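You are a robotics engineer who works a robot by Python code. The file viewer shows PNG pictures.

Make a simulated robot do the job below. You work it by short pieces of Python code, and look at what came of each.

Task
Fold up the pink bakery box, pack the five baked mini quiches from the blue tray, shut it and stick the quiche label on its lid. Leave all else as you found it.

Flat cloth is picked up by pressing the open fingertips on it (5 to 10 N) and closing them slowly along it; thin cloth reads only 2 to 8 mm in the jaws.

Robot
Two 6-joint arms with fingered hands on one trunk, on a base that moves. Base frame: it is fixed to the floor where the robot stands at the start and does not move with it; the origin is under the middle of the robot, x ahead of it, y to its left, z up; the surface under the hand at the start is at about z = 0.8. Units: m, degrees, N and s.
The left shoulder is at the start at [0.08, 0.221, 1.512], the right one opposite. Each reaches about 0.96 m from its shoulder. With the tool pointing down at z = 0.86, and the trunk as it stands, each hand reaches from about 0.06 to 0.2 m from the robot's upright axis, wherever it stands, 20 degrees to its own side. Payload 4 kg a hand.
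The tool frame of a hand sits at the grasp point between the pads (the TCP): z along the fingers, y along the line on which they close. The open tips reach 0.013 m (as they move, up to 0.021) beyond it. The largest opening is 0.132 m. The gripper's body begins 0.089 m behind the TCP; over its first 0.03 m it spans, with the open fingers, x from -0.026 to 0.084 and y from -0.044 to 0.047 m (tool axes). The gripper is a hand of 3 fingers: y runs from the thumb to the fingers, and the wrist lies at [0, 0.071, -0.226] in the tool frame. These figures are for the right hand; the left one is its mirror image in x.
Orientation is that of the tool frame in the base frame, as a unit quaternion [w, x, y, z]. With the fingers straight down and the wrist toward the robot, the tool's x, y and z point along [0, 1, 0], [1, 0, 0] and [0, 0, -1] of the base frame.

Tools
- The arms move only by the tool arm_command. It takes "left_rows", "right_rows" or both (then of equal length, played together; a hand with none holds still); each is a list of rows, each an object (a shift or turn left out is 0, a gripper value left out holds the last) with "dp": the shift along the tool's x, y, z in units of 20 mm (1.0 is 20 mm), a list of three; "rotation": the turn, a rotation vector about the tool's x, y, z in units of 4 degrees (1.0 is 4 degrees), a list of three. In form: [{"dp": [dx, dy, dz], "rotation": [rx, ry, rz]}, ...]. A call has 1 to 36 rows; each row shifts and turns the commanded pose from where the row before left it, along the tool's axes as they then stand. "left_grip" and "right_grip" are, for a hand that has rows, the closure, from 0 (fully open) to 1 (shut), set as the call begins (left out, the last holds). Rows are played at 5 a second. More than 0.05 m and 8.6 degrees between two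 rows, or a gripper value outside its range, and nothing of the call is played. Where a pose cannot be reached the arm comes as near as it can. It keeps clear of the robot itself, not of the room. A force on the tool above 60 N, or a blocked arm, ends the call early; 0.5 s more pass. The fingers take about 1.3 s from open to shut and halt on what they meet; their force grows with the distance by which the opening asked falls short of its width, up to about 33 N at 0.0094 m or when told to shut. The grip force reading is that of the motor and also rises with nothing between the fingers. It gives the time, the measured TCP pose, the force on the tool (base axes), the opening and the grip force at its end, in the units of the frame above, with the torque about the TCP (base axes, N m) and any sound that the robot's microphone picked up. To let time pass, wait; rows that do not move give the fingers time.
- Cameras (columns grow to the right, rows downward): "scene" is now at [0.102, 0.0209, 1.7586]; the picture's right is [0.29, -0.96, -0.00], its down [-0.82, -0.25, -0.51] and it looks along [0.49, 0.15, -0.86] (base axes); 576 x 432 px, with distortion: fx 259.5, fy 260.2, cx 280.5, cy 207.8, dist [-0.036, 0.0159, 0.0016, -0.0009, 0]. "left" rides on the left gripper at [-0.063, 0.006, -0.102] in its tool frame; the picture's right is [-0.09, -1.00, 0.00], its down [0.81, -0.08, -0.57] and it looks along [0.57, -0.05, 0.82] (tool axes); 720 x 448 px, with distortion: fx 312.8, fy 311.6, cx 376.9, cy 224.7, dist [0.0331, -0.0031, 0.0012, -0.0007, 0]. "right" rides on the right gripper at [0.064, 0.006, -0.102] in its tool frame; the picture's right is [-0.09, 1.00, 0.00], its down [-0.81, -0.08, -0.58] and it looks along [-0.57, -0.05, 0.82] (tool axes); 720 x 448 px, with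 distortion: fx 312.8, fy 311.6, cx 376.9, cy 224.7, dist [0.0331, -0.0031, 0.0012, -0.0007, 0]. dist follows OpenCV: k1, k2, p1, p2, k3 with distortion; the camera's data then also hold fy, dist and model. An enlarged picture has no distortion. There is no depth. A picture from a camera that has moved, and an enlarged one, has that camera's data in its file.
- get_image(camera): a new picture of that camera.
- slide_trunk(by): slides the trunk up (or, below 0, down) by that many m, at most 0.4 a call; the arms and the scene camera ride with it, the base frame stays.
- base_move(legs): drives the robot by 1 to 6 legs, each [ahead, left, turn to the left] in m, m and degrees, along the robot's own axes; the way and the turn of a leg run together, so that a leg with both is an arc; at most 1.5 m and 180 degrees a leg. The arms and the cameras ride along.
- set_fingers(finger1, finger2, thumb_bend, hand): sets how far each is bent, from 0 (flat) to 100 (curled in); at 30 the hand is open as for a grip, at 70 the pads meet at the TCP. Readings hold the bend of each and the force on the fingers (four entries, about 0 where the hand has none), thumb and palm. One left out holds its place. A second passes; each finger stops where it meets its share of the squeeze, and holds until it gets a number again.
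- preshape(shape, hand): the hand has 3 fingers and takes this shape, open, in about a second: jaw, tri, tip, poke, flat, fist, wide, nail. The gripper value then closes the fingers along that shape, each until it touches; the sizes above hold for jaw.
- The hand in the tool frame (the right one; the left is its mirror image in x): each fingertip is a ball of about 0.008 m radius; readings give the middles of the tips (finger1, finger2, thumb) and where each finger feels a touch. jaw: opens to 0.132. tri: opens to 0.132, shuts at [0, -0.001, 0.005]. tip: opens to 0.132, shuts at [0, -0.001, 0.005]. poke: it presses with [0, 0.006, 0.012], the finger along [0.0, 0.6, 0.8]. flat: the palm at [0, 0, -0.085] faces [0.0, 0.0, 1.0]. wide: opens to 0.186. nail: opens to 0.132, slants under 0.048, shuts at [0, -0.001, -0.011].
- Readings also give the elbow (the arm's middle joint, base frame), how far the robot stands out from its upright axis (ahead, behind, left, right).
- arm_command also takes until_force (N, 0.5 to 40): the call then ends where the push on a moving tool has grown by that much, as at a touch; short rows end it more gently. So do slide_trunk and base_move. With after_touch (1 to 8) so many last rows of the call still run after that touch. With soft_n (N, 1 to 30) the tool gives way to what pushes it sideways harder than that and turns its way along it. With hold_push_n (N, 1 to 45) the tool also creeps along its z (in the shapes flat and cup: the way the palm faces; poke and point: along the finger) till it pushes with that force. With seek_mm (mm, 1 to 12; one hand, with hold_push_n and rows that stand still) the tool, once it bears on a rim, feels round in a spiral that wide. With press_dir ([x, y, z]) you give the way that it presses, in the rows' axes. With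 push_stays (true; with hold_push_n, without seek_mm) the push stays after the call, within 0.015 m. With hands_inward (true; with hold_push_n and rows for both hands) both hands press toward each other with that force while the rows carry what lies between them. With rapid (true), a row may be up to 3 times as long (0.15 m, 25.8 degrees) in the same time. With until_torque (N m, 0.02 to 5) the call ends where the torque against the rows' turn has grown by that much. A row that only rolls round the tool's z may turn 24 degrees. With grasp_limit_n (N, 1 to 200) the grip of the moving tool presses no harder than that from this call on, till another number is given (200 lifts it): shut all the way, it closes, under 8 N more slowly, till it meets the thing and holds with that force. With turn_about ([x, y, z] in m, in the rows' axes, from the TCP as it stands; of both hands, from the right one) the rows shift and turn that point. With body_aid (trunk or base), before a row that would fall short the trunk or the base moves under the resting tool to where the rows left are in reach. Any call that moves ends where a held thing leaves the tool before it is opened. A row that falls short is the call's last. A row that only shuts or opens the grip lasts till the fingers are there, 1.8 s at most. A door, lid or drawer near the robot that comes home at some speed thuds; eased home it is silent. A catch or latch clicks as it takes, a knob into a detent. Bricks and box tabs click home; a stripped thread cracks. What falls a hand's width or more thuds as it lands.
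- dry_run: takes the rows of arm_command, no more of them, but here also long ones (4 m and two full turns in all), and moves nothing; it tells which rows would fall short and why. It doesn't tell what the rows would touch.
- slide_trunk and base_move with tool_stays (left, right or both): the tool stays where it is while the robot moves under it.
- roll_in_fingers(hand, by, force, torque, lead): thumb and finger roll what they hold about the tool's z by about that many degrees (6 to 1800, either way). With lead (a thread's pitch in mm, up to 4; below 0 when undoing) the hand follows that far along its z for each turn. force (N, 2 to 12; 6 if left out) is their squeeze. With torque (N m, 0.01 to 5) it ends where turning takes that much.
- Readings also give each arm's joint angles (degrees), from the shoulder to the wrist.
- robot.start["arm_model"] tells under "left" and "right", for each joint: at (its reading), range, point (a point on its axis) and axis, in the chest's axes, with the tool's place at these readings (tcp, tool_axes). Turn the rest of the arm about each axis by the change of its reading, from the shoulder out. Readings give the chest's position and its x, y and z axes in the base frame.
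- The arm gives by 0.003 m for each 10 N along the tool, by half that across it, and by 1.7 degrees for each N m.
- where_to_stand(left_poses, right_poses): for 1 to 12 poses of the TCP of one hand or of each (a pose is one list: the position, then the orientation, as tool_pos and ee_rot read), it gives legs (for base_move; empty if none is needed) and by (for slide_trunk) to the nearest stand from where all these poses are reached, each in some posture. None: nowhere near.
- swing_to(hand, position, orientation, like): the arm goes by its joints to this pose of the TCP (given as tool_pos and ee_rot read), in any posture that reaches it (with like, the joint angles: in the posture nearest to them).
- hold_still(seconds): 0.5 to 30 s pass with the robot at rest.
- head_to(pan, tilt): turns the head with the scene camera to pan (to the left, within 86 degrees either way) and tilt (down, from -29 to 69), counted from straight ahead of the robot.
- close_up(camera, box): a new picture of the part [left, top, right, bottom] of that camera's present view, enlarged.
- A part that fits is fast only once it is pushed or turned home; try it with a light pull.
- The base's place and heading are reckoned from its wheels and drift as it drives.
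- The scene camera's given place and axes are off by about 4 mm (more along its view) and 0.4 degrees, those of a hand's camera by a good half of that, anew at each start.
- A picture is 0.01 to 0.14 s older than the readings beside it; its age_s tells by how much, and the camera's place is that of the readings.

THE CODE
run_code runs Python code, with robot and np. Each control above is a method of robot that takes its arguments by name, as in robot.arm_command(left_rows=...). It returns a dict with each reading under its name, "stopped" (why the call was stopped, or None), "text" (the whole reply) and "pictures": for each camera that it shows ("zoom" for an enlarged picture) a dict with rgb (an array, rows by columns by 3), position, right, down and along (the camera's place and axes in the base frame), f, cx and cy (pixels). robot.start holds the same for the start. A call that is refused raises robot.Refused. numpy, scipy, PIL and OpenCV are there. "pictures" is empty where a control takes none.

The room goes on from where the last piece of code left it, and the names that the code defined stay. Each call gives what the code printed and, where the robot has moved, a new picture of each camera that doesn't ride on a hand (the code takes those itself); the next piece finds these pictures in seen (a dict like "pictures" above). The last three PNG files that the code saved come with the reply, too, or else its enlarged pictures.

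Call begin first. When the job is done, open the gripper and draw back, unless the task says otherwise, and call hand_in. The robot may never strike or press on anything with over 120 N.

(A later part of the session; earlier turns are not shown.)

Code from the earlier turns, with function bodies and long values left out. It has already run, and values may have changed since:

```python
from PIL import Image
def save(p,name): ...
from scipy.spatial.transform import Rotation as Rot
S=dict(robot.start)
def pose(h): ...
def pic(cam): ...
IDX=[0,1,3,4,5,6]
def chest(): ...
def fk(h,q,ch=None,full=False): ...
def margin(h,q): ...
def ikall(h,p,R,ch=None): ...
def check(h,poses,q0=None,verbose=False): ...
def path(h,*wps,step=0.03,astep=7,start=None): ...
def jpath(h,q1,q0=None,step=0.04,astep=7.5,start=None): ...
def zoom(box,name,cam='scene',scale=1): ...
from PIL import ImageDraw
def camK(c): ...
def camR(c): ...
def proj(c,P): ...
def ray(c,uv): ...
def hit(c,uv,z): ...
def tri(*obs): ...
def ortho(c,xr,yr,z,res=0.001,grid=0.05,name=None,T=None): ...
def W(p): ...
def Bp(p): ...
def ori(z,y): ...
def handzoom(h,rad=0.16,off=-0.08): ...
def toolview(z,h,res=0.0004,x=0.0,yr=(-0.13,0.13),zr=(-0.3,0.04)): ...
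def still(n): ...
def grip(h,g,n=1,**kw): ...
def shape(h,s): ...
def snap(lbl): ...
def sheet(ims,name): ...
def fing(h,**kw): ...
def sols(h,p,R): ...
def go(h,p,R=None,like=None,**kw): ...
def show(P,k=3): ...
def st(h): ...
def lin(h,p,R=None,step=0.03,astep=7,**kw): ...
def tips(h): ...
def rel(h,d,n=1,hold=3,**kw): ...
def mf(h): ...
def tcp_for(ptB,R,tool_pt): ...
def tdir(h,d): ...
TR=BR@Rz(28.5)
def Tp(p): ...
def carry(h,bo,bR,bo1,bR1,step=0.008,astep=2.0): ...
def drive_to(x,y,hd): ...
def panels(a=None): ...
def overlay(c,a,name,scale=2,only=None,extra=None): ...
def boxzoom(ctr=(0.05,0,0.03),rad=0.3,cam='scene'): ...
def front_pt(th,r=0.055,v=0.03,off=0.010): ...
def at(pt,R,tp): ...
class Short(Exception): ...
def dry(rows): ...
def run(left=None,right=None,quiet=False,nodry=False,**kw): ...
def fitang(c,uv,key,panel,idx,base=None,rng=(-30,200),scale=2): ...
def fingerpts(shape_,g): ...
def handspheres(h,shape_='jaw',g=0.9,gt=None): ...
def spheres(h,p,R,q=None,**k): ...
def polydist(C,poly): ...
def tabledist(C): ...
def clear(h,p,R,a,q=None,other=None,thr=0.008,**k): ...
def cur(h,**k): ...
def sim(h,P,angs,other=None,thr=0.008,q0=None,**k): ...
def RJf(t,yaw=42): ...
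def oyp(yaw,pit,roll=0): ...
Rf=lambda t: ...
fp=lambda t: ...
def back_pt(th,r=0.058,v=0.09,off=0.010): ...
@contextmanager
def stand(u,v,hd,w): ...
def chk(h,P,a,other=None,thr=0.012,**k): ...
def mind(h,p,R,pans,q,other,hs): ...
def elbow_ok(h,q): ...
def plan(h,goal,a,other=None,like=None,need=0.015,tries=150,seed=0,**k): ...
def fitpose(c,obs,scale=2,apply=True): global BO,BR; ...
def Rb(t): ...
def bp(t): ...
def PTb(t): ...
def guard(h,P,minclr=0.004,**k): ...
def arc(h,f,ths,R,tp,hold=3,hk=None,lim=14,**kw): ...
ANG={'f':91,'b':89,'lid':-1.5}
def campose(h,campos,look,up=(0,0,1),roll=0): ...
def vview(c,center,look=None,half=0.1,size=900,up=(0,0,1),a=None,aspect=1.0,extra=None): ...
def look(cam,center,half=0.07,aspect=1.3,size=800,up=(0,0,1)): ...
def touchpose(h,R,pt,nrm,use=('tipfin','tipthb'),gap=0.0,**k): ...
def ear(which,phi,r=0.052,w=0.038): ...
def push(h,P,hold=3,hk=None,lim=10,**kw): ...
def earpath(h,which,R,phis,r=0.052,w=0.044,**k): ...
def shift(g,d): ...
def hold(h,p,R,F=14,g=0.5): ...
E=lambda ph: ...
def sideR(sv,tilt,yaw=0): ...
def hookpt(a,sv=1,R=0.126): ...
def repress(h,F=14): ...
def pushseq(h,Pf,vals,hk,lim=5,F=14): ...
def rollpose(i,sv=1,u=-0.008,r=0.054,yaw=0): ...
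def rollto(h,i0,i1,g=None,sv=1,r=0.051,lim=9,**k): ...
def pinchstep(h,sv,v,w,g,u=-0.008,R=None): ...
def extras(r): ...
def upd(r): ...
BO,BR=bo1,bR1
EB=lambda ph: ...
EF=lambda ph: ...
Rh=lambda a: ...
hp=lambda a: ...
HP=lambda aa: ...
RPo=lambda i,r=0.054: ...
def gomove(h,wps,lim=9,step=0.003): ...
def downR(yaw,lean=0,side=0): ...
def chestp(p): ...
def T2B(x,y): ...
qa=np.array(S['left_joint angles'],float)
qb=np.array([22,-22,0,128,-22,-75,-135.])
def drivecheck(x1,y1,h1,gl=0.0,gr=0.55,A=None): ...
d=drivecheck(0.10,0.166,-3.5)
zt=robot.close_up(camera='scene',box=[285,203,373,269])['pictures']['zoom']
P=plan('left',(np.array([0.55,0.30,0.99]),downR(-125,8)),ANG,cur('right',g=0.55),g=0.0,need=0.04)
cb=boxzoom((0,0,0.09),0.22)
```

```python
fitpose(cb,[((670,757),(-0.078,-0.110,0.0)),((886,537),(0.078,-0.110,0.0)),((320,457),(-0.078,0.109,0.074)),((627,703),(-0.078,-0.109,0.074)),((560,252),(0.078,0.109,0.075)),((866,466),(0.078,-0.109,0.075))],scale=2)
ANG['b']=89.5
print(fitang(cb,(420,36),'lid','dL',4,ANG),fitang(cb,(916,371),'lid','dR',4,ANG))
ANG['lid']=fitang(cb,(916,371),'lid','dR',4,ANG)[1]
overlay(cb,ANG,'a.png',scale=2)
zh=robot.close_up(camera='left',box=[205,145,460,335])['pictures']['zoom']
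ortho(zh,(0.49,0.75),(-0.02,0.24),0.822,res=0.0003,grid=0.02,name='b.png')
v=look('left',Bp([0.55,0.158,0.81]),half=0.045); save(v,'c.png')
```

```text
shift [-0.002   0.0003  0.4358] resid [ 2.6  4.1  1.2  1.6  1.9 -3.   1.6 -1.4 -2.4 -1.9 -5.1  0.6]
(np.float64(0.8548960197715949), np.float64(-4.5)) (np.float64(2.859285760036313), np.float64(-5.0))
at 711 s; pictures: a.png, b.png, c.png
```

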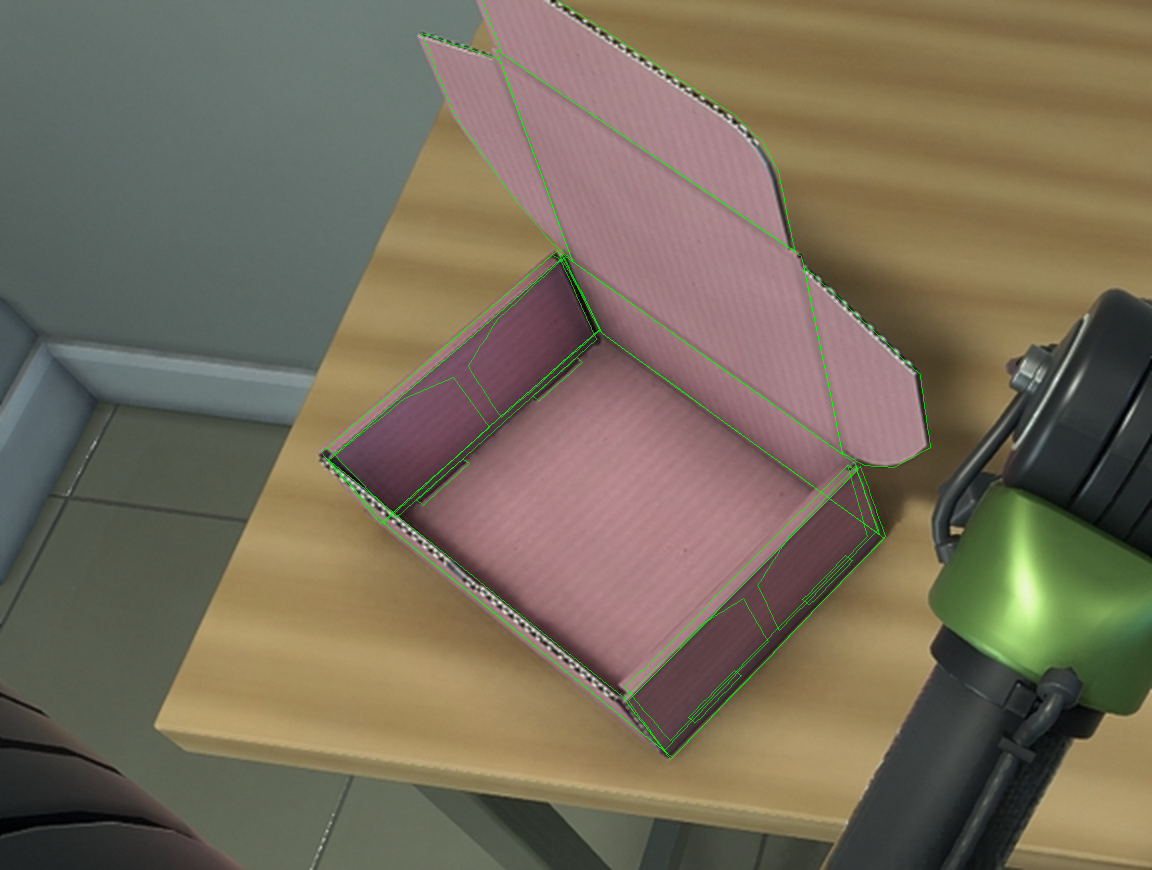

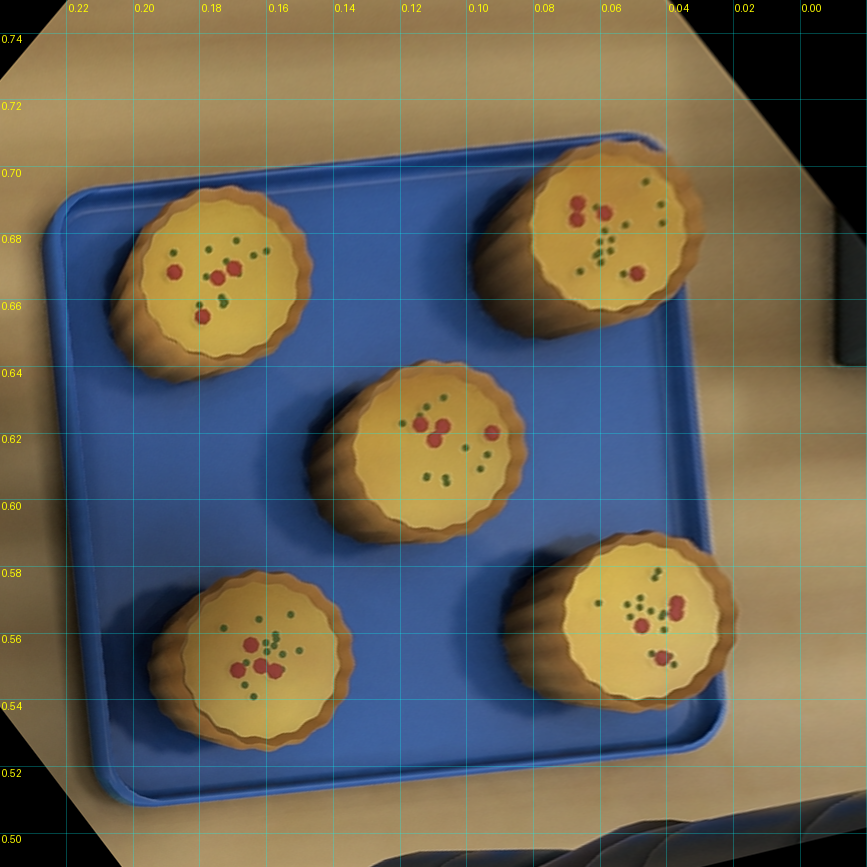

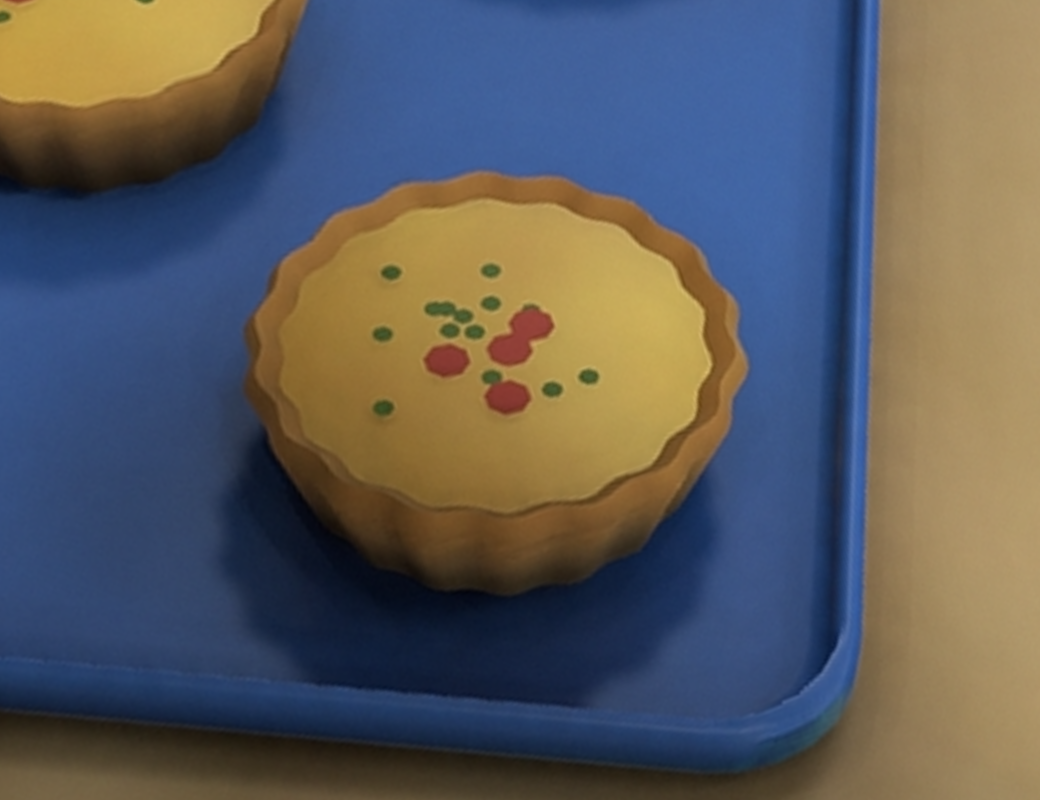

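```python
r=grip('left',0.3,1,grasp_limit_n=3)
CAL=[]
for b in(30,38,46,54,62):
    r=fing('left',finger1=b,finger2=b,thumb_bend=b); CAL.append((b,r['left_fingertips']))
r=fing('left',finger1=68,finger2=68,thumb_bend=38); print(r['left_width'])
r=fing('left',finger1=74,finger2=74)
r=fing('left',finger1=38,finger2=38)
r=fing('left',thumb_bend=68)
r=fing('left',thumb_bend=74)
r=fing('left',thumb_bend=68)
r=fing('left',finger1=78,finger2=78); print({k:v for k,v in r.items() if k.startswith('left')})
r=grip('left',0.3,1)
```

```text
[42.0, 41.0, 38.0] [[-0.0119, 0.0536, 0.0055], [0.0119, 0.0548, 0.0058], [0.0, -0.054, 0.0064]] [0.0, 0.1, 0.0, 0.0, 0.0, 0.0] None
[38.0, 38.0, 38.0] [[-0.0118, 0.0604, 0.0052], [0.0125, 0.0613, 0.0049], [0.0004, -0.0618, 0.004]] [0.0, 0.0, 0.0, 0.0, 0.0, 0.0] None
[44.0, 44.0, 42.0] [[-0.012, 0.051, 0.0061], [0.0119, 0.0512, 0.006], [-0.001, -0.053, 0.0042]] [0.0, 0.0, 0.1, 0.1, 0.0, 0.0] None
[52.0, 52.0, 54.0] [[-0.0116, 0.0376, 0.0061], [0.012, 0.0369, 0.0064], [0.0001, -0.037, 0.0048]] [0.1, 0.1, 0.0, 0.0, 0.1, 0.0] None
[59.0, 59.0, 61.0] [[-0.0115, 0.0265, 0.0052], [0.0116, 0.0258, 0.0064], [0.0008, -0.0223, 0.0044]] [0.0, 0.0, 0.0, 0.0, 0.0, 0.0] None
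[61.0, 62.0, 54.0] [[-0.012, 0.0222, 0.0063], [0.0118, 0.0207, 0.0067], [0.0, -0.0399, 0.0059]] [0.0, 0.1, 0.0, 0.0, 0.0, 0.1] None
0.0477
[69.0, 70.0, 38.0] [[-0.012, 0.0124, 0.0029], [0.0127, 0.0085, 0.0038], [-0.0002, -0.0606, 0.0055]] [0.0, 0.0, 0.1, 0.1, 0.0, 0.1] None
[61.0, 63.0, 38.0] [[-0.0123, 0.0215, 0.0067], [0.0114, 0.0191, 0.0063], [0.0004, -0.061, 0.0046]] [0.0, 0.0, 0.0, 0.0, 0.0, 0.0] None
[52.0, 54.0, 43.0] [[-0.0117, 0.037, 0.0083], [0.0119, 0.0319, 0.0079], [0.0009, -0.0432, 0.0065]] [0.0, 0.0, 0.0, 0.0, 0.0, 0.1] None
[45.0, 46.0, 61.0] [[-0.0118, 0.0474, 0.0085], [0.0119, 0.0467, 0.0087], [-0.0001, -0.0259, 0.0042]] [0.0, 0.0, 0.0, 0.1, 0.0, 0.1] None
[39.0, 40.0, 66.0] [[-0.0122, 0.0591, 0.0058], [0.0123, 0.0566, 0.0063], [0.0, -0.0168, 0.0049]] [0.0, 0.0, 0.1, 0.0, 0.1, 0.1] None
[47.0, 47.0, 68.0] [[-0.0119, 0.0458, 0.0058], [0.0121, 0.0461, 0.0064], [0.0002, -0.0114, 0.0034]] [0.1, 0.0, 0.0, 0.0, 0.0, 0.0] None
{'left_tool_pos': [0.5512, 0.2981, 0.9411], 'left_ee_rot': [0.036, 0.87, -0.488, 0.058], 'left_wrist_force': [0.3, -0.2, -0.2], 'left_mean force': [-0.02, -0.07, -0.09], 'left_torque': [-0.01, -0.01, 0.03], 'left_width': 0.0451, 'left_grip_force': 0.0, 'left_shape': 'fingers', 'left_bend': [47.0, 47.0, 68.0], 'left_finger forces': [0.1, 0.0, 0.0, 0.0, 0.0, 0.0], 'left_fingertips': [[-0.0119, 0.0458, 0.0058], [0.0121, 0.0461, 0.0064], [0.0002, -0.0114, 0.0034]], 'left_joint angles': [-15.6, -8.8, 0.0, 125.7, -25.6, -84.9, -131.4], 'left_elbow': [0.1709, 0.3955, 1.0424]}
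at 730 s; pictures: scene
```

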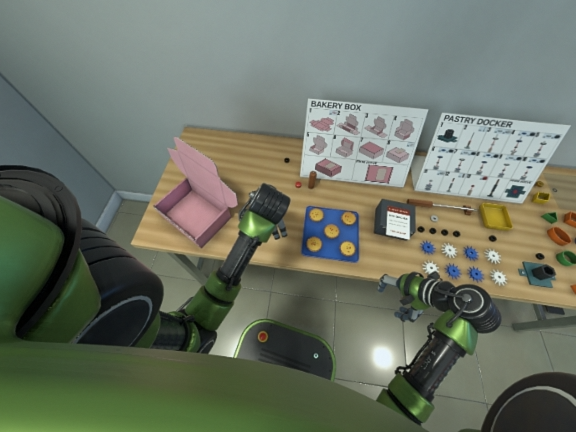

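```python
def fset(h,f=None,t=None,wait=6,tol=1.0):
    kw={}
    if f is not None: kw.update(finger1=f,finger2=f)
    if t is not None: kw.update(thumb_bend=t)
    r=upd(robot.set_fingers(hand=h,**kw)); last=None
    for i in range(wait*2):
        b=np.array(S[h+'_bend'],float); tp=np.array(S[h+'_fingertips'])
        if last is not None and np.abs(tp-last).max()<0.0012: break
        last=tp; r=upd(robot.hold_still(seconds=0.5))
    print('bend',S[h+'_bend'],'tips y',np.array(S[h+'_fingertips'])[:,1],'z',np.array(S[h+'_fingertips'])[:,2],'ff',S[h+'_finger forces'],r.get(h+'_touch'),r['stopped'])
    return r
r=fset('left',60,66)
r=fset('left',82,None)
r=upd(robot.hold_still(seconds=2)); print(S['left_bend'],S['left_finger forces'],S['left_grip_force'])
r=fset('left',60,None)
r=fset('left',None,38)
r=fset('left',69,None)
r=fset('left',73,None)
r=fset('left',38,None)
r=fset('left',None,69)
r=fset('left',None,73)
```

```text
bend [60.0, 60.0, 65.0] tips y [ 0.0252  0.0247 -0.016 ] z [0.0051 0.0056 0.0038] ff [0.1, 0.0, 0.0, 0.0, 0.0, 0.1] None None
bend [81.0, 82.0, 65.0] tips y [-0.0098 -0.0102 -0.0174] z [-0.0106 -0.0104  0.0029] ff [0.0, 0.0, 0.0, 0.1, 0.0, 0.0] None None
[82.0, 82.0, 66.0] [0.0, 0.0, 0.0, 0.0, 0.0, 0.1] 0.1
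bend [60.0, 60.0, 66.0] tips y [ 0.0241  0.0237 -0.0163] z [0.0062 0.0042 0.0035] ff [0.0, 0.0, 0.0, 0.1, 0.1, 0.1] None None
bend [60.0, 60.0, 38.0] tips y [ 0.0241  0.0237 -0.0608] z [0.0062 0.0042 0.0042] ff [0.0, 0.0, 0.1, 0.0, 0.0, 0.1] None None
bend [69.0, 69.0, 38.0] tips y [ 0.0099  0.01   -0.0608] z [0.0051 0.0043 0.0042] ff [0.0, 0.0, 0.0, 0.1, 0.1, 0.0] None None
bend [73.0, 73.0, 38.0] tips y [ 0.0016  0.0025 -0.0608] z [0.0024 0.0015 0.0042] ff [0.0, 0.1, 0.0, 0.1, 0.0, 0.0] None None
bend [49.0, 48.0, 38.0] tips y [ 0.0419  0.0433 -0.0608] z [0.0098 0.0103 0.0042] ff [0.0, 0.0, 0.0, 0.0, 0.0, 0.1] None None
bend [38.0, 38.0, 69.0] tips y [ 0.0593  0.0598 -0.0113] z [0.006  0.0047 0.0043] ff [0.0, 0.0, 0.1, 0.0, 0.1, 0.0] None None
bend [38.0, 38.0, 73.0] tips y [ 0.0593  0.0598 -0.0039] z [0.006  0.0047 0.0017] ff [0.0, 0.0, 0.1, 0.0, 0.0, 0.0] None None
at 774 s; pictures: scene
```

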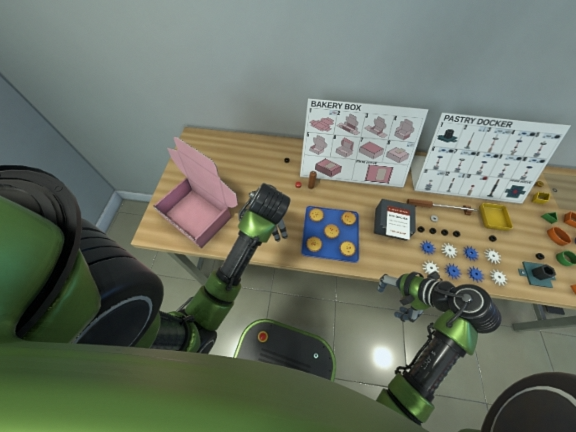

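```python
QS={0:np.array([0.6675,0.1725]),1:np.array([0.681,0.0555]),2:np.array([0.615,0.108]),3:np.array([0.5515,0.1595]),4:np.array([0.5635,0.0445])}
TRC=np.array([0.6155,0.107]); INBOX=[]
def qdist(C,ctr):
    dr=np.linalg.norm(C[:,:2]-ctr,axis=1)-0.0275; dz=C[:,2]-0.823
    return np.where((dr>0)&(dz>0),np.hypot(dr,dz),np.maximum(dr,dz))
def rimdist(C):
    X=np.abs((C[:,:2]-TRC)@TR[:2,:2]); q=X-0.084; d=np.linalg.norm(np.maximum(q,0),axis=1)+np.minimum(q.max(1),0)-0.012
    return np.hypot(d,np.maximum(C[:,2]-0.807,0))-0.002
MODES={'a':dict(t=39.5,f=63.5,yq=-0.0195,yh=-0.0238,close=dict(f=70)),'b':dict(f=39.5,t=64,yq=0.021,yh=0.0253,close=dict(t=70.5)),'c':dict(f=51,t=50.5,yq=0.0,yh=0.0,close=None)}
def mk(m): return dict(g=(MODES[m]['f']-30)/40-0.01,gt=(MODES[m]['t']-30)/40)
def pickpose(i,m,yaw,lean,z,key='yq'):
    R=downR(yaw,lean); return np.r_[QS[i],z]-R@np.array([0,MODES[m][key],0.0048]),R
def pickclr(i,m,yaw,lean,z,left):
    p,R=pickpose(i,m,yaw,lean,z); n,c,r=handspheres('left',**mk(m)); C=c@R.T+p
    return round((rimdist(C)-r).min()*1000,1),round(min([(qdist(C,QS[j])-r).min() for j in left if j!=i] or [1])*1000,1),round((qdist(C,QS[i])-r).min()*1000,1)
for i,m,left in((2,'a',[0,1,3,4]),(0,'b',[1,3,4]),(3,'a',[1,4]),(4,'b',[1]),(1,'c',[])):
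    print(i,m,[(yaw,pickclr(i,m,yaw,10 if m!='c' else 0,0.8165,left)) for yaw in(-105,-120,-135,-150,-165,-180,-195)])
def placepose(m,uv,yaw,lean,w):
    R=downR(yaw,lean); return W([uv[0],uv[1],w])-R@np.array([0,MODES[m]['yh'],0.0048]),R
for m,uv,yaw,lean in(('a',(0.04,0.05),-90,10),('b',(0.04,-0.051),-90,10),('a',(-0.026,0.05),-90,10),('b',(-0.026,-0.051),-90,10),('c',(0.003,0),180,0)):
    p,R=placepose(m,uv,yaw,lean,0.0165); q=ikall('left',p,R)[0]
    print(m,uv,np.round(q[IDX]),clear('left',p,R,ANG,q,None,0.015,**mk(m)))
```

```text
2 a [(-105, (np.float64(43.5), np.float64(-0.9), np.float64(3.1))), (-120, (np.float64(38.4), np.float64(-0.0), np.float64(3.1))), (-135, (np.float64(36.5), np.float64(3.9), np.float64(3.1))), (-150, (np.float64(37.9), np.float64(10.1), np.float64(3.1))), (-165, (np.float64(39.6), np.float64(-0.3), np.float64(3.1))), (-180, (np.float64(41.9), np.float64(-3.6), np.float64(3.1))), (-195, (np.float64(42.9), np.float64(-0.9), np.float64(3.1)))]
0 b [(-105, (np.float64(4.5), np.float64(45.0), np.float64(1.3))), (-120, (np.float64(2.9), np.float64(39.8), np.float64(1.3))), (-135, (np.float64(1.4), np.float64(39.0), np.float64(1.3))), (-150, (np.float64(1.2), np.float64(42.5), np.float64(1.3))), (-165, (np.float64(1.3), np.float64(40.7), np.float64(1.3))), (-180, (np.float64(0.3), np.float64(42.7), np.float64(1.3))), (-195, (np.float64(-2.7), np.float64(47.8), np.float64(1.3)))]
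3 a [(-105, (np.float64(-1.2), np.float64(42.8), np.float64(3.1))), (-120, (np.float64(-2.0), np.float64(54.4), np.float64(3.1))), (-135, (np.float64(-1.9), np.float64(64.1), np.float64(3.1))), (-150, (np.float64(-2.0), np.float64(74.1), np.float64(3.1))), (-165, (np.float64(-0.7), np.float64(77.4), np.float64(3.1))), (-180, (np.float64(2.1), np.float64(67.0), np.float64(3.1))), (-195, (np.float64(-1.3), np.float64(57.1), np.float64(3.1)))]
4 b [(-105, (np.float64(-2.1), np.float64(60.1), np.float64(1.3))), (-120, (np.float64(-2.8), np.float64(47.5), np.float64(1.3))), (-135, (np.float64(-2.6), np.float64(37.5), np.float64(1.3))), (-150, (np.float64(-2.8), np.float64(32.0), np.float64(1.3))), (-165, (np.float64(-1.8), np.float64(32.3), np.float64(1.3))), (-180, (np.float64(1.4), np.float64(38.4), np.float64(1.3))), (-195, (np.float64(1.6), np.float64(48.9), np.float64(1.3)))]
1 c [(-105, (np.float64(-0.6), 1000, np.float64(5.6))), (-120, (np.float64(0.4), 1000, np.float64(5.6))), (-135, (np.float64(0.9), 1000, np.float64(5.6))), (-150, (np.float64(1.5), 1000, np.float64(5.6))), (-165, (np.float64(1.1), 1000, np.float64(5.6))), (-180, (np.float64(0.3), 1000, np.float64(5.6))), (-195, (np.float64(1.9), 1000, np.float64(5.6)))]
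a (0.04, 0.05) [  31.    3.   93.  -21.  -60. -132.] tipfin/base:5 thb1/iL:6 tipfin/table:7 tipthb/base:7 thb1/sL:8 thb2/iL:8 fin2/base:8 tipthb/iL:8 thb1/ebL:8 tipthb/table:9
b (0.04, -0.051) [  26.   -3.   99.  -24.  -62. -126.] tipfin/base:4 tipfin/table:6 fin2/iR:6 fin1/iR:6 tipthb/base:8 fin2/ebR:8 fin1/ebR:8 fin2/base:9 tipfin/iR:9 brk/lid:9
a (-0.026, 0.05) [  39.   -3.   99.  -16.  -58. -141.] tipfin/base:5 thb1/iL:6 tipfin/table:7 tipthb/base:7 thb1/sL:8 thb2/iL:8 fin2/base:8 tipthb/iL:8 thb1/efL:8 tipthb/table:9
b (-0.026, -0.051) [  34.  -10.  106.  -19.  -59. -135.] tipfin/base:4 tipfin/table:6 fin2/iR:6 fin1/iR:6 tipthb/base:8 fin2/efR:8 fin1/efR:8 fin2/base:9 tipfin/iR:9 tipthb/table:10
c (0.003, 0) [ 42.   3.  93.  35. -77. 116.] thb1/b:5 tipfin/base:6 thb1/lid:7 tipthb/base:7 tipfin/table:8 tipthb/table:9 fin2/base:11 fin2/table:13 thb0/lid:13 thb0/b:13
at 774 s; pictures: none, as the robot has not moved
```

```python
def setmode(m):
    r=grip('left',0.35,1,grasp_limit_n=20)
    M=MODES[m]; r=fset('left',M['f'],M['t']); r=upd(robot.arm_command(left_rows=still(1),grasp_limit_n=3)); print(S['left_bend'],S['left_shape'])
def hoverq(i,m,yaw,lean,z=0.875):
    p,R=pickpose(i,m,yaw,lean,z); p0,R0=pose('left')
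    P=path('left',(np.r_[p[:2],max(p0[2],0.92)],R),(p,R),step=0.035)
    print(chk('left',P,ANG,cur('right',g=0.55),**mk(m))); run(left=P+[P[-1]]*2,quiet=True); st('left')
def qview(i,name='a.png',half=0.06):
    c=pic('left'); P=np.r_[QS[i],0.822]; uv=proj(c,P); s=c['f']*half*1.5/np.linalg.norm(P-c['position'])
    z=robot.close_up(camera='left',box=[int(max(0,uv[0]-s*1.4)),int(max(0,uv[1]-s)),int(min(720,uv[0]+s*1.4)),int(min(448,uv[1]+s))])['pictures']['zoom']
    res=0.00015; im=ortho(z,(P[0]-half,P[0]+half),(P[1]-half,P[1]+half),0.8225,res=res)
    I=Image.fromarray(im); D=ImageDraw.Draw(I); c0=half/res; rr=0.0275/res
    D.ellipse([c0-rr,c0-rr,c0+rr,c0+rr],outline=(0,255,0)); D.line([(c0-8,c0),(c0+8,c0)],fill=(0,255,0)); D.line([(c0,c0-8),(c0,c0+8)],fill=(0,255,0))
    p,R=pose('left')
    for t in S['left_fingertips']:
        T=p+R@np.array(t); x,y=c0-(T[1]-P[1])/res,c0-(T[0]-P[0])/res; k=0.008/res; D.ellipse([x-k,y-k,x+k,y+k],outline=(255,0,255))
    I.save(name)
setmode('a'); hoverq(2,'a',-150,10); qview(2); save(pic('left'),'b.png')
```

```text
bend [63.0, 63.0, 39.0] tips y [ 0.02    0.0185 -0.0599] z [0.0052 0.0056 0.0054] ff [0.1, 0.0, 0.0, 0.1, 0.1, 0.1] None None
[63.0, 63.0, 39.0] fingers
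([], array([ -32.9547,    6.0586,    0.    ,   98.435 ,  -21.6923,  -69.6223, -131.4272]))
left B [ 0.2299 -0.4456  0.0799] z [ 0.0906 -0.1499 -0.9845] y [-0.8659 -0.5002 -0.0035] F [ 0.3544 -0.0664  0.9   ] w 0.0657 J [-33.1, 5.3, 0.0, 99.5, -22.0, -69.6, -131.3] ff [0.0, 0.0, 0.0, 0.0, 0.0, 0.0]
at 779 s; pictures: scene, a.png, b.png
```

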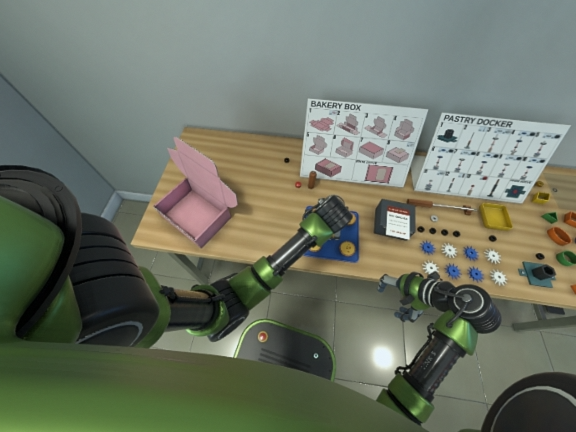

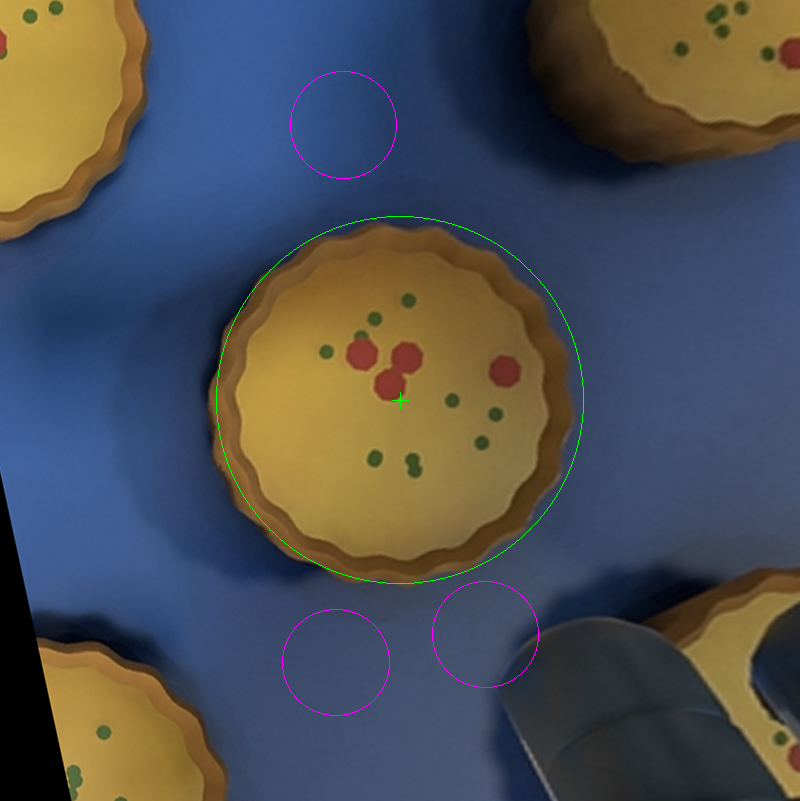

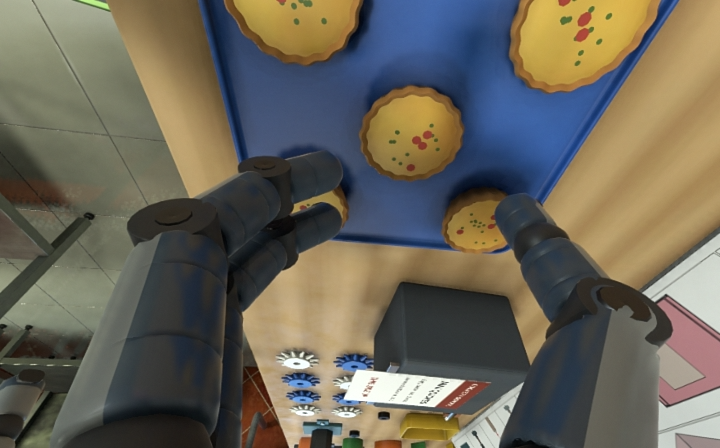

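```python
def wtips(h='left'):
    p,R=pose(h); return np.array([p+R@np.array(t) for t in S[h+'_fingertips']])
def circ(T):
    A=2*(T[1:,:2]-T[0,:2]); b=(T[1:,:2]**2).sum(1)-(T[0,:2]**2).sum(); c=np.linalg.solve(A,b); return c,np.linalg.norm(T[0,:2]-c)
def midc(T):
    "centre between thumb and finger pair with equal gaps, on the hand's axis"
    m=(T[0,:2]+T[1,:2])/2; d=T[2,:2]-m; L=np.linalg.norm(d); s=(L*L-0.012**2)/(2*L); return m+d/L*s, L-s
def descend(i,z=0.8165):
    for zz in(0.842,):
        T=wtips(); c,rad=midc(T); p,R=pose('left'); d=np.r_[QS[i]-c,zz-T[:,2].mean()]
        P=path('left',(p+d,R),step=0.015); run(left=P+[P[-1]]*2,quiet=True)
    T=wtips(); c,rad=midc(T); p,R=pose('left'); print('centre err',QS[i]-c,'gap',rad-0.0355)
    d=np.r_[QS[i]-c,0]; P=path('left',(p+d+[0,0,-0.004],R),(p+d+[0,0,z-T[:,2].mean()],R),step=0.003)
    r=run(left=P+[P[-1]]*2,quiet=True,until_force=2.0); print(r['stopped']); T=wtips(); print(T,midc(T),S['left_finger forces'],S['left_mean force'])
QS[2]=np.array([0.6142,0.1092]); descend(2)
qview(2); save(pic('left'),'b.png')
```

```text
centre err [0.0007 0.0026] gap 0.004985495611742004
None
[[0.5753 0.1158 0.8151]
 [0.5795 0.0934 0.8187]
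 [0.6559 0.1147 0.8171]] (array([0.6158, 0.1095]), np.float64(0.040485495611741945)) [0.0, 0.1, 0.0, 0.1, 0.0, 0.0] [0.51, -0.55, 0.07]
at 783 s; pictures: scene, a.png, b.png
```

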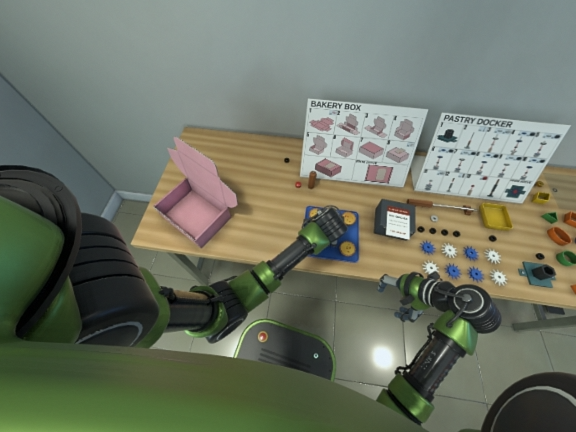

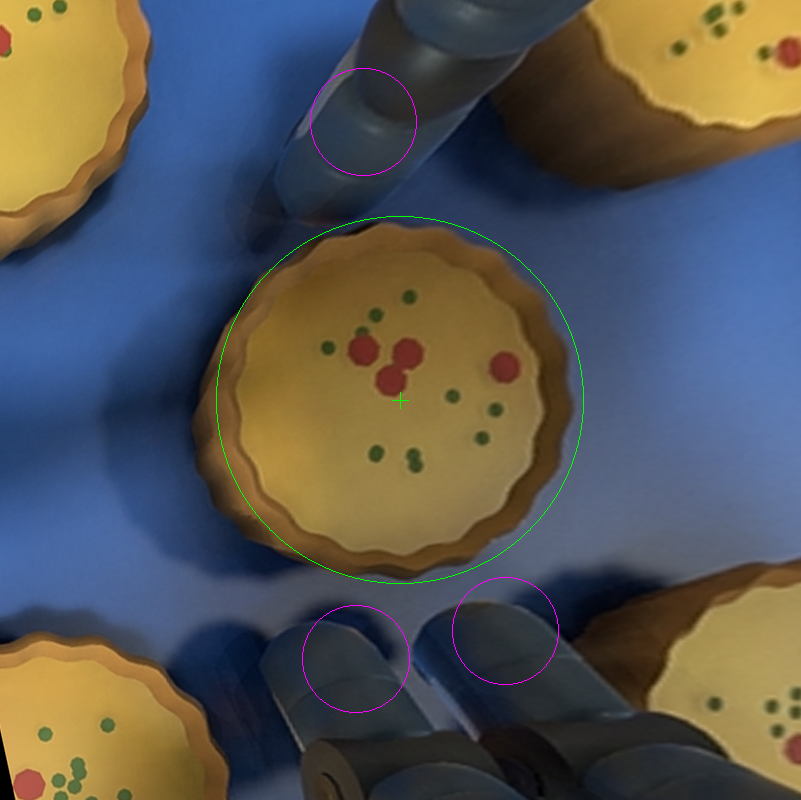

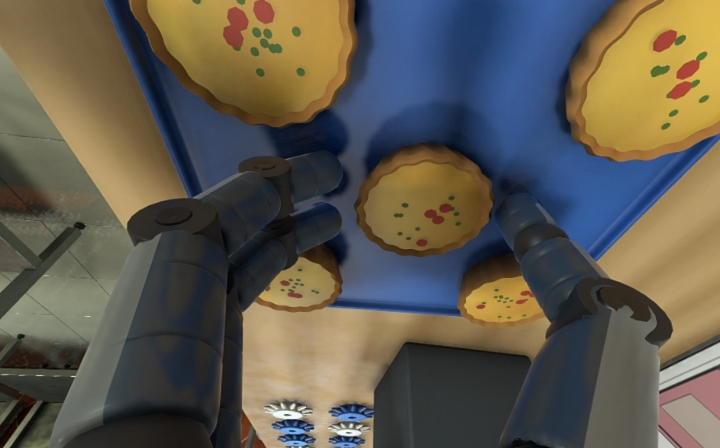

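```python
p,R=pose('left'); P=path('left',(p+[0,0,-0.009],R),step=0.001)
r=run(left=P+[P[-1]]*2,quiet=True,until_force=2.0); print(r['stopped'],S['left_wrist_force']); print(wtips())
rel('left',[0,0,0.0025],1); print(wtips(),S['left_mean force'])
for f in(66,68,69.5,71):
    r=fset('left',f,None)
    if S['left_finger forces'][4]>1.5: break
qview(2); save(pic('left'),'b.png')
```

```text
stopped in row 3 (left hand): the force on the tool changed by as much as was asked; the commanded pose now lies on the row's line, as far along as the tool got [-0.6, 0.6, -0.6]
[[0.5758 0.1172 0.8142]
 [0.5794 0.0943 0.8177]
 [0.6558 0.1156 0.8161]]
[[0.5752 0.1165 0.8176]
 [0.5788 0.0936 0.8211]
 [0.6552 0.1149 0.8195]] [0.07, 0.01, 0.06]
bend [66.0, 66.0, 39.0] tips y [ 0.0151  0.0159 -0.0599] z [0.005  0.0045 0.0054] ff [0.0, 0.0, 0.1, 0.0, 0.0, 0.1] None None
bend [68.0, 68.0, 39.0] tips y [ 0.0121  0.0123 -0.0599] z [0.0049 0.0055 0.0054] ff [0.0, 0.0, 0.0, 0.0, 0.1, 0.0] None None
bend [69.0, 69.0, 39.0] tips y [ 0.0096  0.0103 -0.0599] z [0.0049 0.0062 0.0054] ff [0.0, 0.1, 0.0, 0.1, 0.1, 0.0] None None
bend [70.0, 71.0, 38.0] tips y [ 0.0076  0.007  -0.0609] z [0.0051 0.0042 0.0041] ff [0.2, 1.1, 0.0, 0.0, 1.5, 0.1] [None, [0.0095, -0.0004, 0.0039], [0.0, -0.0535, 0.0046]] None
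at 792 s; pictures: scene, a.png, b.png
```

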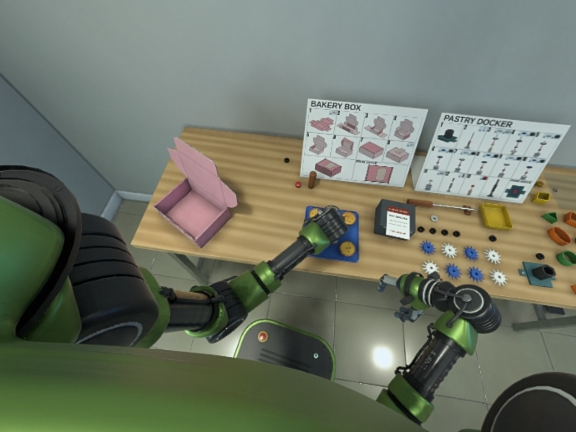

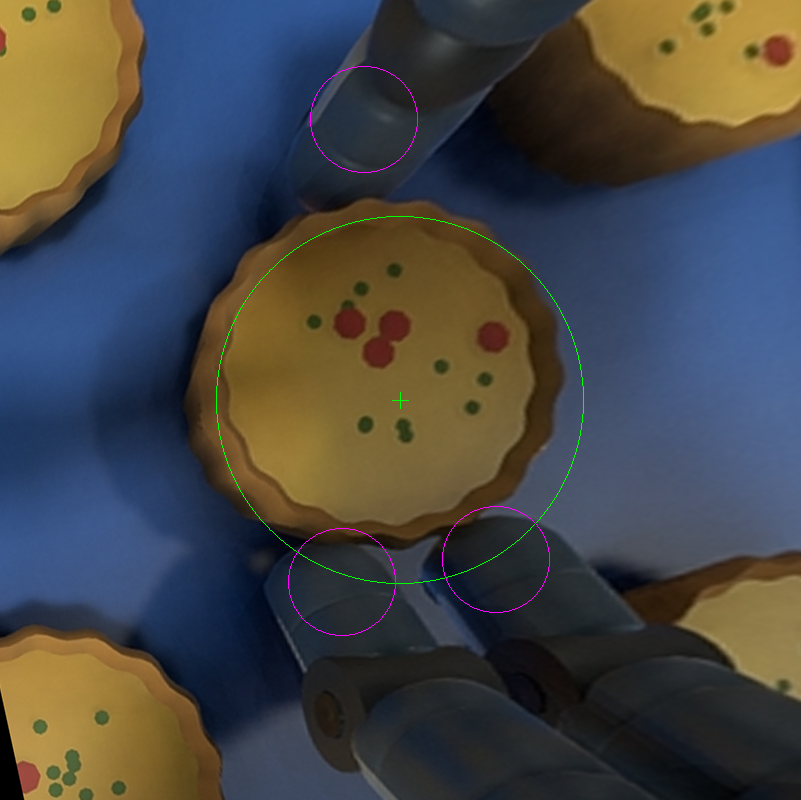

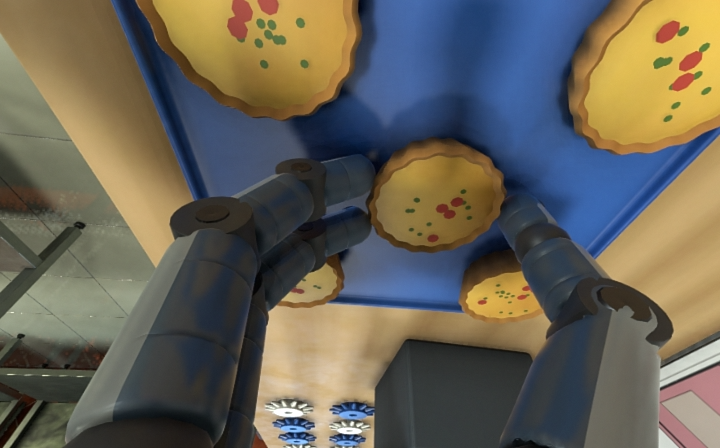

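```python
r=fset('left',68.5,None)
p,R=pose('left'); T=wtips(); P=path('left',(p+[0,0,0.8152-T[:,2].mean()],R),step=0.001)
r=run(left=P+[P[-1]]*3,quiet=True,until_force=3.0); print(r['stopped'],S['left_mean force']); print(wtips())
for f in(70.5,72,73):
    r=fset('left',f,None)
    if S['left_finger forces'][4]>2.2: break
print(wtips(),S['left_grip_force']); save(pic('left'),'b.png')
```

```text
bend [68.0, 69.0, 40.0] tips y [ 0.0111  0.0108 -0.0594] z [0.0045 0.004  0.0039] ff [0.0, 0.0, 0.0, 0.0, 0.1, 0.1] None None
stopped in row 8 (left hand): the force on the tool changed by as much as was asked; the commanded pose now lies on the row's line, as far along as the tool got [-0.49, -0.06, 3.21]
[[0.5829 0.1174 0.8147]
 [0.5861 0.0935 0.8195]
 [0.6544 0.1135 0.8178]]
bend [70.0, 70.0, 40.0] tips y [ 0.0081  0.0078 -0.0594] z [0.0054 0.0051 0.0039] ff [1.1, 0.2, 0.0, 0.0, 0.2, 0.0] [[-0.0147, 0.0051, 0.012], None, [0.0003, -0.0526, -0.0004]] None
bend [71.0, 71.0, 38.0] tips y [ 0.0044  0.0063 -0.0606] z [0.0044 0.0039 0.0043] ff [0.7, 0.8, 0.0, 0.0, 1.5, 0.0] [[-0.0093, -0.0013, 0.0019], [0.0104, -0.0011, 0.002], [0.0002, -0.0538, 0.0001]] None
bend [72.0, 71.0, 39.0] tips y [ 0.0044  0.0055 -0.0606] z [0.0044 0.0041 0.0043] ff [1.3, 1.4, 0.1, 0.1, 2.6, 0.1] [[-0.0099, -0.0021, 0.0025], [0.0102, -0.001, 0.002], [-0.0004, -0.0538, -0.0002]] None
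[[0.5906 0.117  0.8124]
 [0.5924 0.0932 0.817 ]
 [0.6565 0.1134 0.8149]] 3.1
at 801 s; pictures: scene, b.png
```

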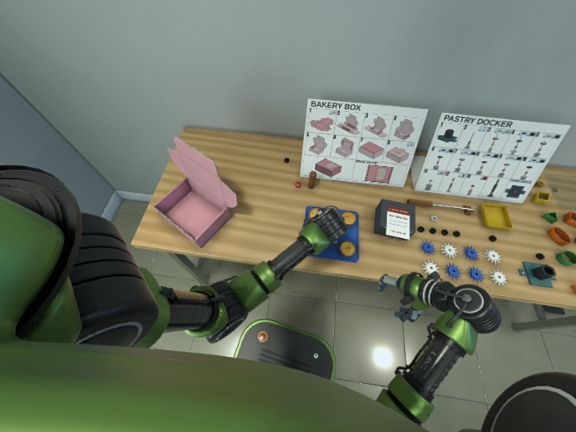

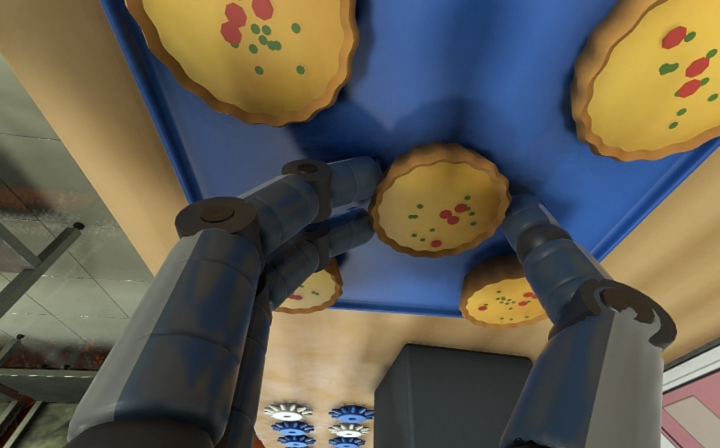

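```python
def curk():
    b=S['left_bend']; return dict(g=min(1,((b[0]+b[1])/2-30)/40),gt=min(1,(b[2]-30)/40))
def heldc():
    "quiche centre in the tool frame"
    T=np.array(S['left_fingertips']); yf=T[:2,1].mean(); L=yf-T[2,1]; s=(L*L-0.012**2)/(2*L); return np.array([0,yf-s,T[:,2].mean()])
def tobox(uv,yaw,lean,w=0.10):
    p,R=pose('left'); hc=heldc(); R1=downR(yaw,lean)
    run(left=path('left',(p+[0,0,0.012],R),step=0.004)+path('left',(p+[0,0,0.07],R),step=0.015,start=(p+[0,0,0.012],R)),quiet=True)
    print('ff',S['left_finger forces'])
    p,R=pose('left'); Rm=Rot.from_matrix(R1@R.T).as_rotvec(); Rh=Rot.from_rotvec(Rm*0.75).as_matrix()@R
    P=path('left',(W([0.09,-0.36,0.125]),Rot.from_rotvec(Rm*0.35).as_matrix()@R),(W([-0.02,-0.22,0.125]),Rh),(W([-0.02,-0.08,0.12]),R1),(W([uv[0],uv[1],w])-R1@hc,R1),step=0.022,astep=5)
    bad,q=chk('left',P,ANG,cur('right',g=0.55),thr=0.008,**curk()); print(bad,q)
    if bad: raise Short('path')
    run(left=P+[P[-1]]*2,quiet=True); st('left')
tobox((0.037,0.048),-90,10)
c=pic('left'); overlay(c,ANG,'a.png',scale=1.6)
cb=boxzoom((0,0,0.06),0.16); overlay(cb,ANG,'b.png',scale=2)
```

```text
ff [1.2, 1.2, 0.0, 0.0, 2.6, 0.1]
[] [  30.7887    2.9698    0.      106.2406  -19.0077  -72.8289 -136.7602]
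left B [0.0336 0.0194 0.1077] z [ 0.1696 -0.0045 -0.9855] y [-0.0057 -1.      0.0036] F [-0.104   0.4992  0.5   ] w 0.0517 J [30.8, 2.3, 0.0, 107.8, -19.0, -73.6, -137.3] ff [1.2, 1.2, 0.1, 0.0, 2.5, 0.1]
at 810 s; pictures: scene, a.png, b.png
```

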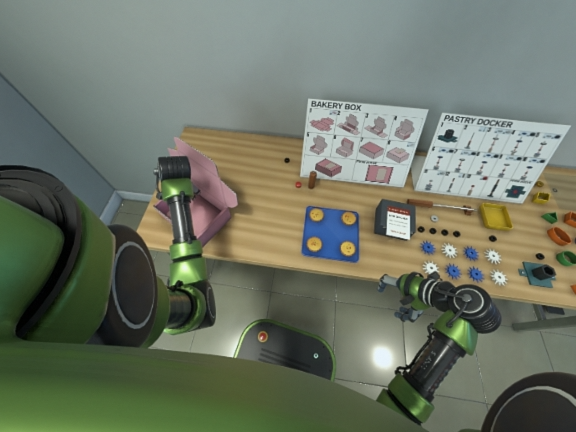

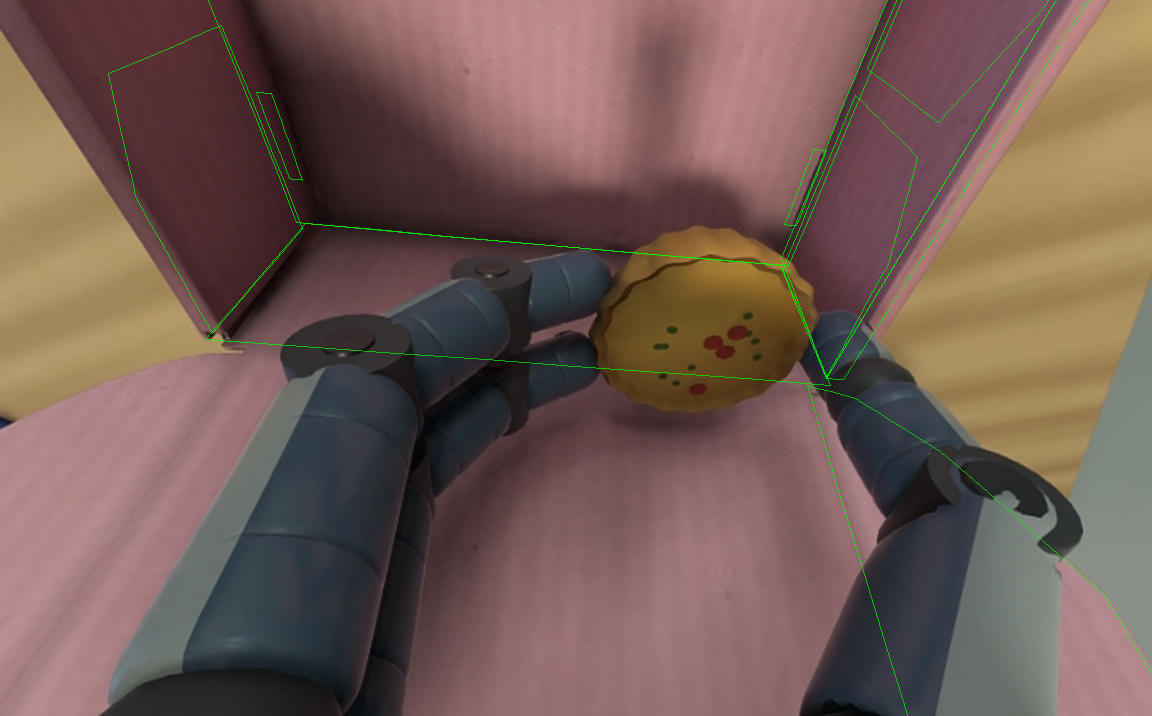

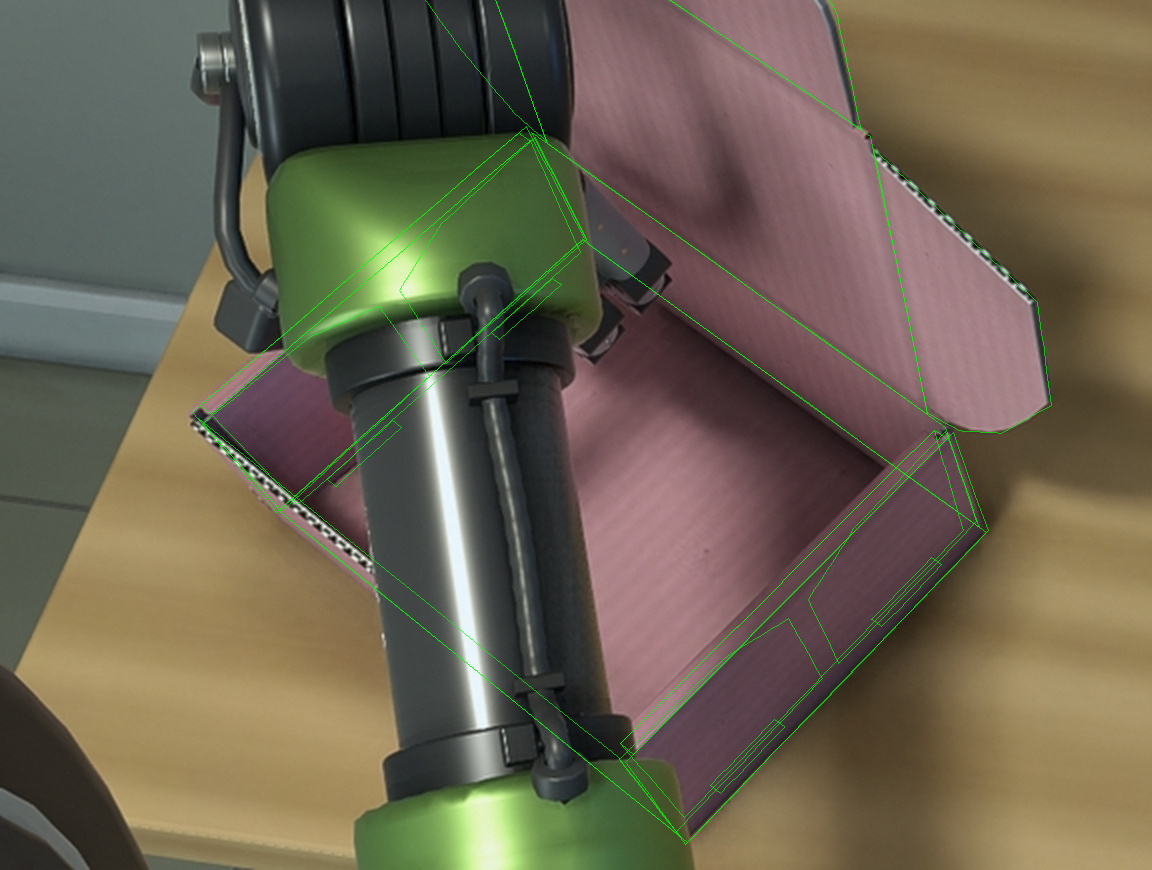

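```python
BO=BO+BR@np.array([0,0.0025,0])
def lower(uv,yaw,lean,wmin=0.0125):
    R1=downR(yaw,lean); hc=heldc()
    P=path('left',(W([uv[0]-0.002,uv[1],0.085])-R1@hc,R1),(W([uv[0],uv[1],0.028])-R1@hc,R1),step=0.006)
    print(chk('left',P,ANG,None,thr=0.004,**curk())[0])
    r=run(left=P+[P[-1]]*2,quiet=True,until_force=3.5)
    if r['stopped']: st('left'); raise Short(r['stopped'])
    print('F',mf('left'),'tips',tips('left'))
    for k in range(14):
        r=rel('left',[0,0,-0.002 if k<3 else -0.001],1,hold=3); F=mf('left'); T=tips('left'); print(np.round(F,2),np.round(T[:,2],4),S['left_finger forces'])
        if F[2]>0.6 or T[:,2].mean()<wmin: break
lower((0.039,0.05),-90,10); save(pic('left'),'a.png')
```

```text
[]
F [ 0.344  -0.0165 -0.77  ] tips [[0.0284 0.0197 0.0232]
 [0.0522 0.0186 0.0278]
 [0.0397 0.0847 0.0257]]
[ 0.06  0.04 -0.26] [0.022  0.0266 0.0245] [1.2, 1.3, 0.0, 0.0, 2.5, 0.1]
[ 0.27 -0.41 -0.83] [0.02   0.0246 0.0225] [1.3, 1.3, 0.1, 0.0, 2.5, 0.1]
[-0.22 -0.1  -0.29] [0.0179 0.0225 0.0204] [1.2, 1.3, 0.0, 0.1, 2.4, 0.1]
[ 0.32  0.1  -0.46] [0.0163 0.0209 0.0188] [1.2, 1.3, 0.0, 0.0, 2.4, 0.1]
[ 0.01  0.17 -0.4 ] [0.0147 0.0193 0.0172] [1.2, 1.3, 0.0, 0.0, 2.5, 0.0]
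[ 0.06 -0.18 -0.47] [0.0147 0.0193 0.0172] [1.1, 1.3, 0.0, 0.1, 2.6, 0.1]
[-0.09 -0.27 -0.28] [0.0129 0.0175 0.0154] [1.2, 1.2, 0.1, 0.1, 2.4, 0.1]
[-0.02 -0.33  0.39] [0.0122 0.0167 0.0148] [1.3, 1.3, 0.1, 0.0, 2.4, 0.0]
[-0.19 -0.18  1.85] [0.0127 0.0152 0.0133] [2.7, 1.4, 0.1, 0.1, 2.7, 0.0]
at 822 s; pictures: scene, a.png
```

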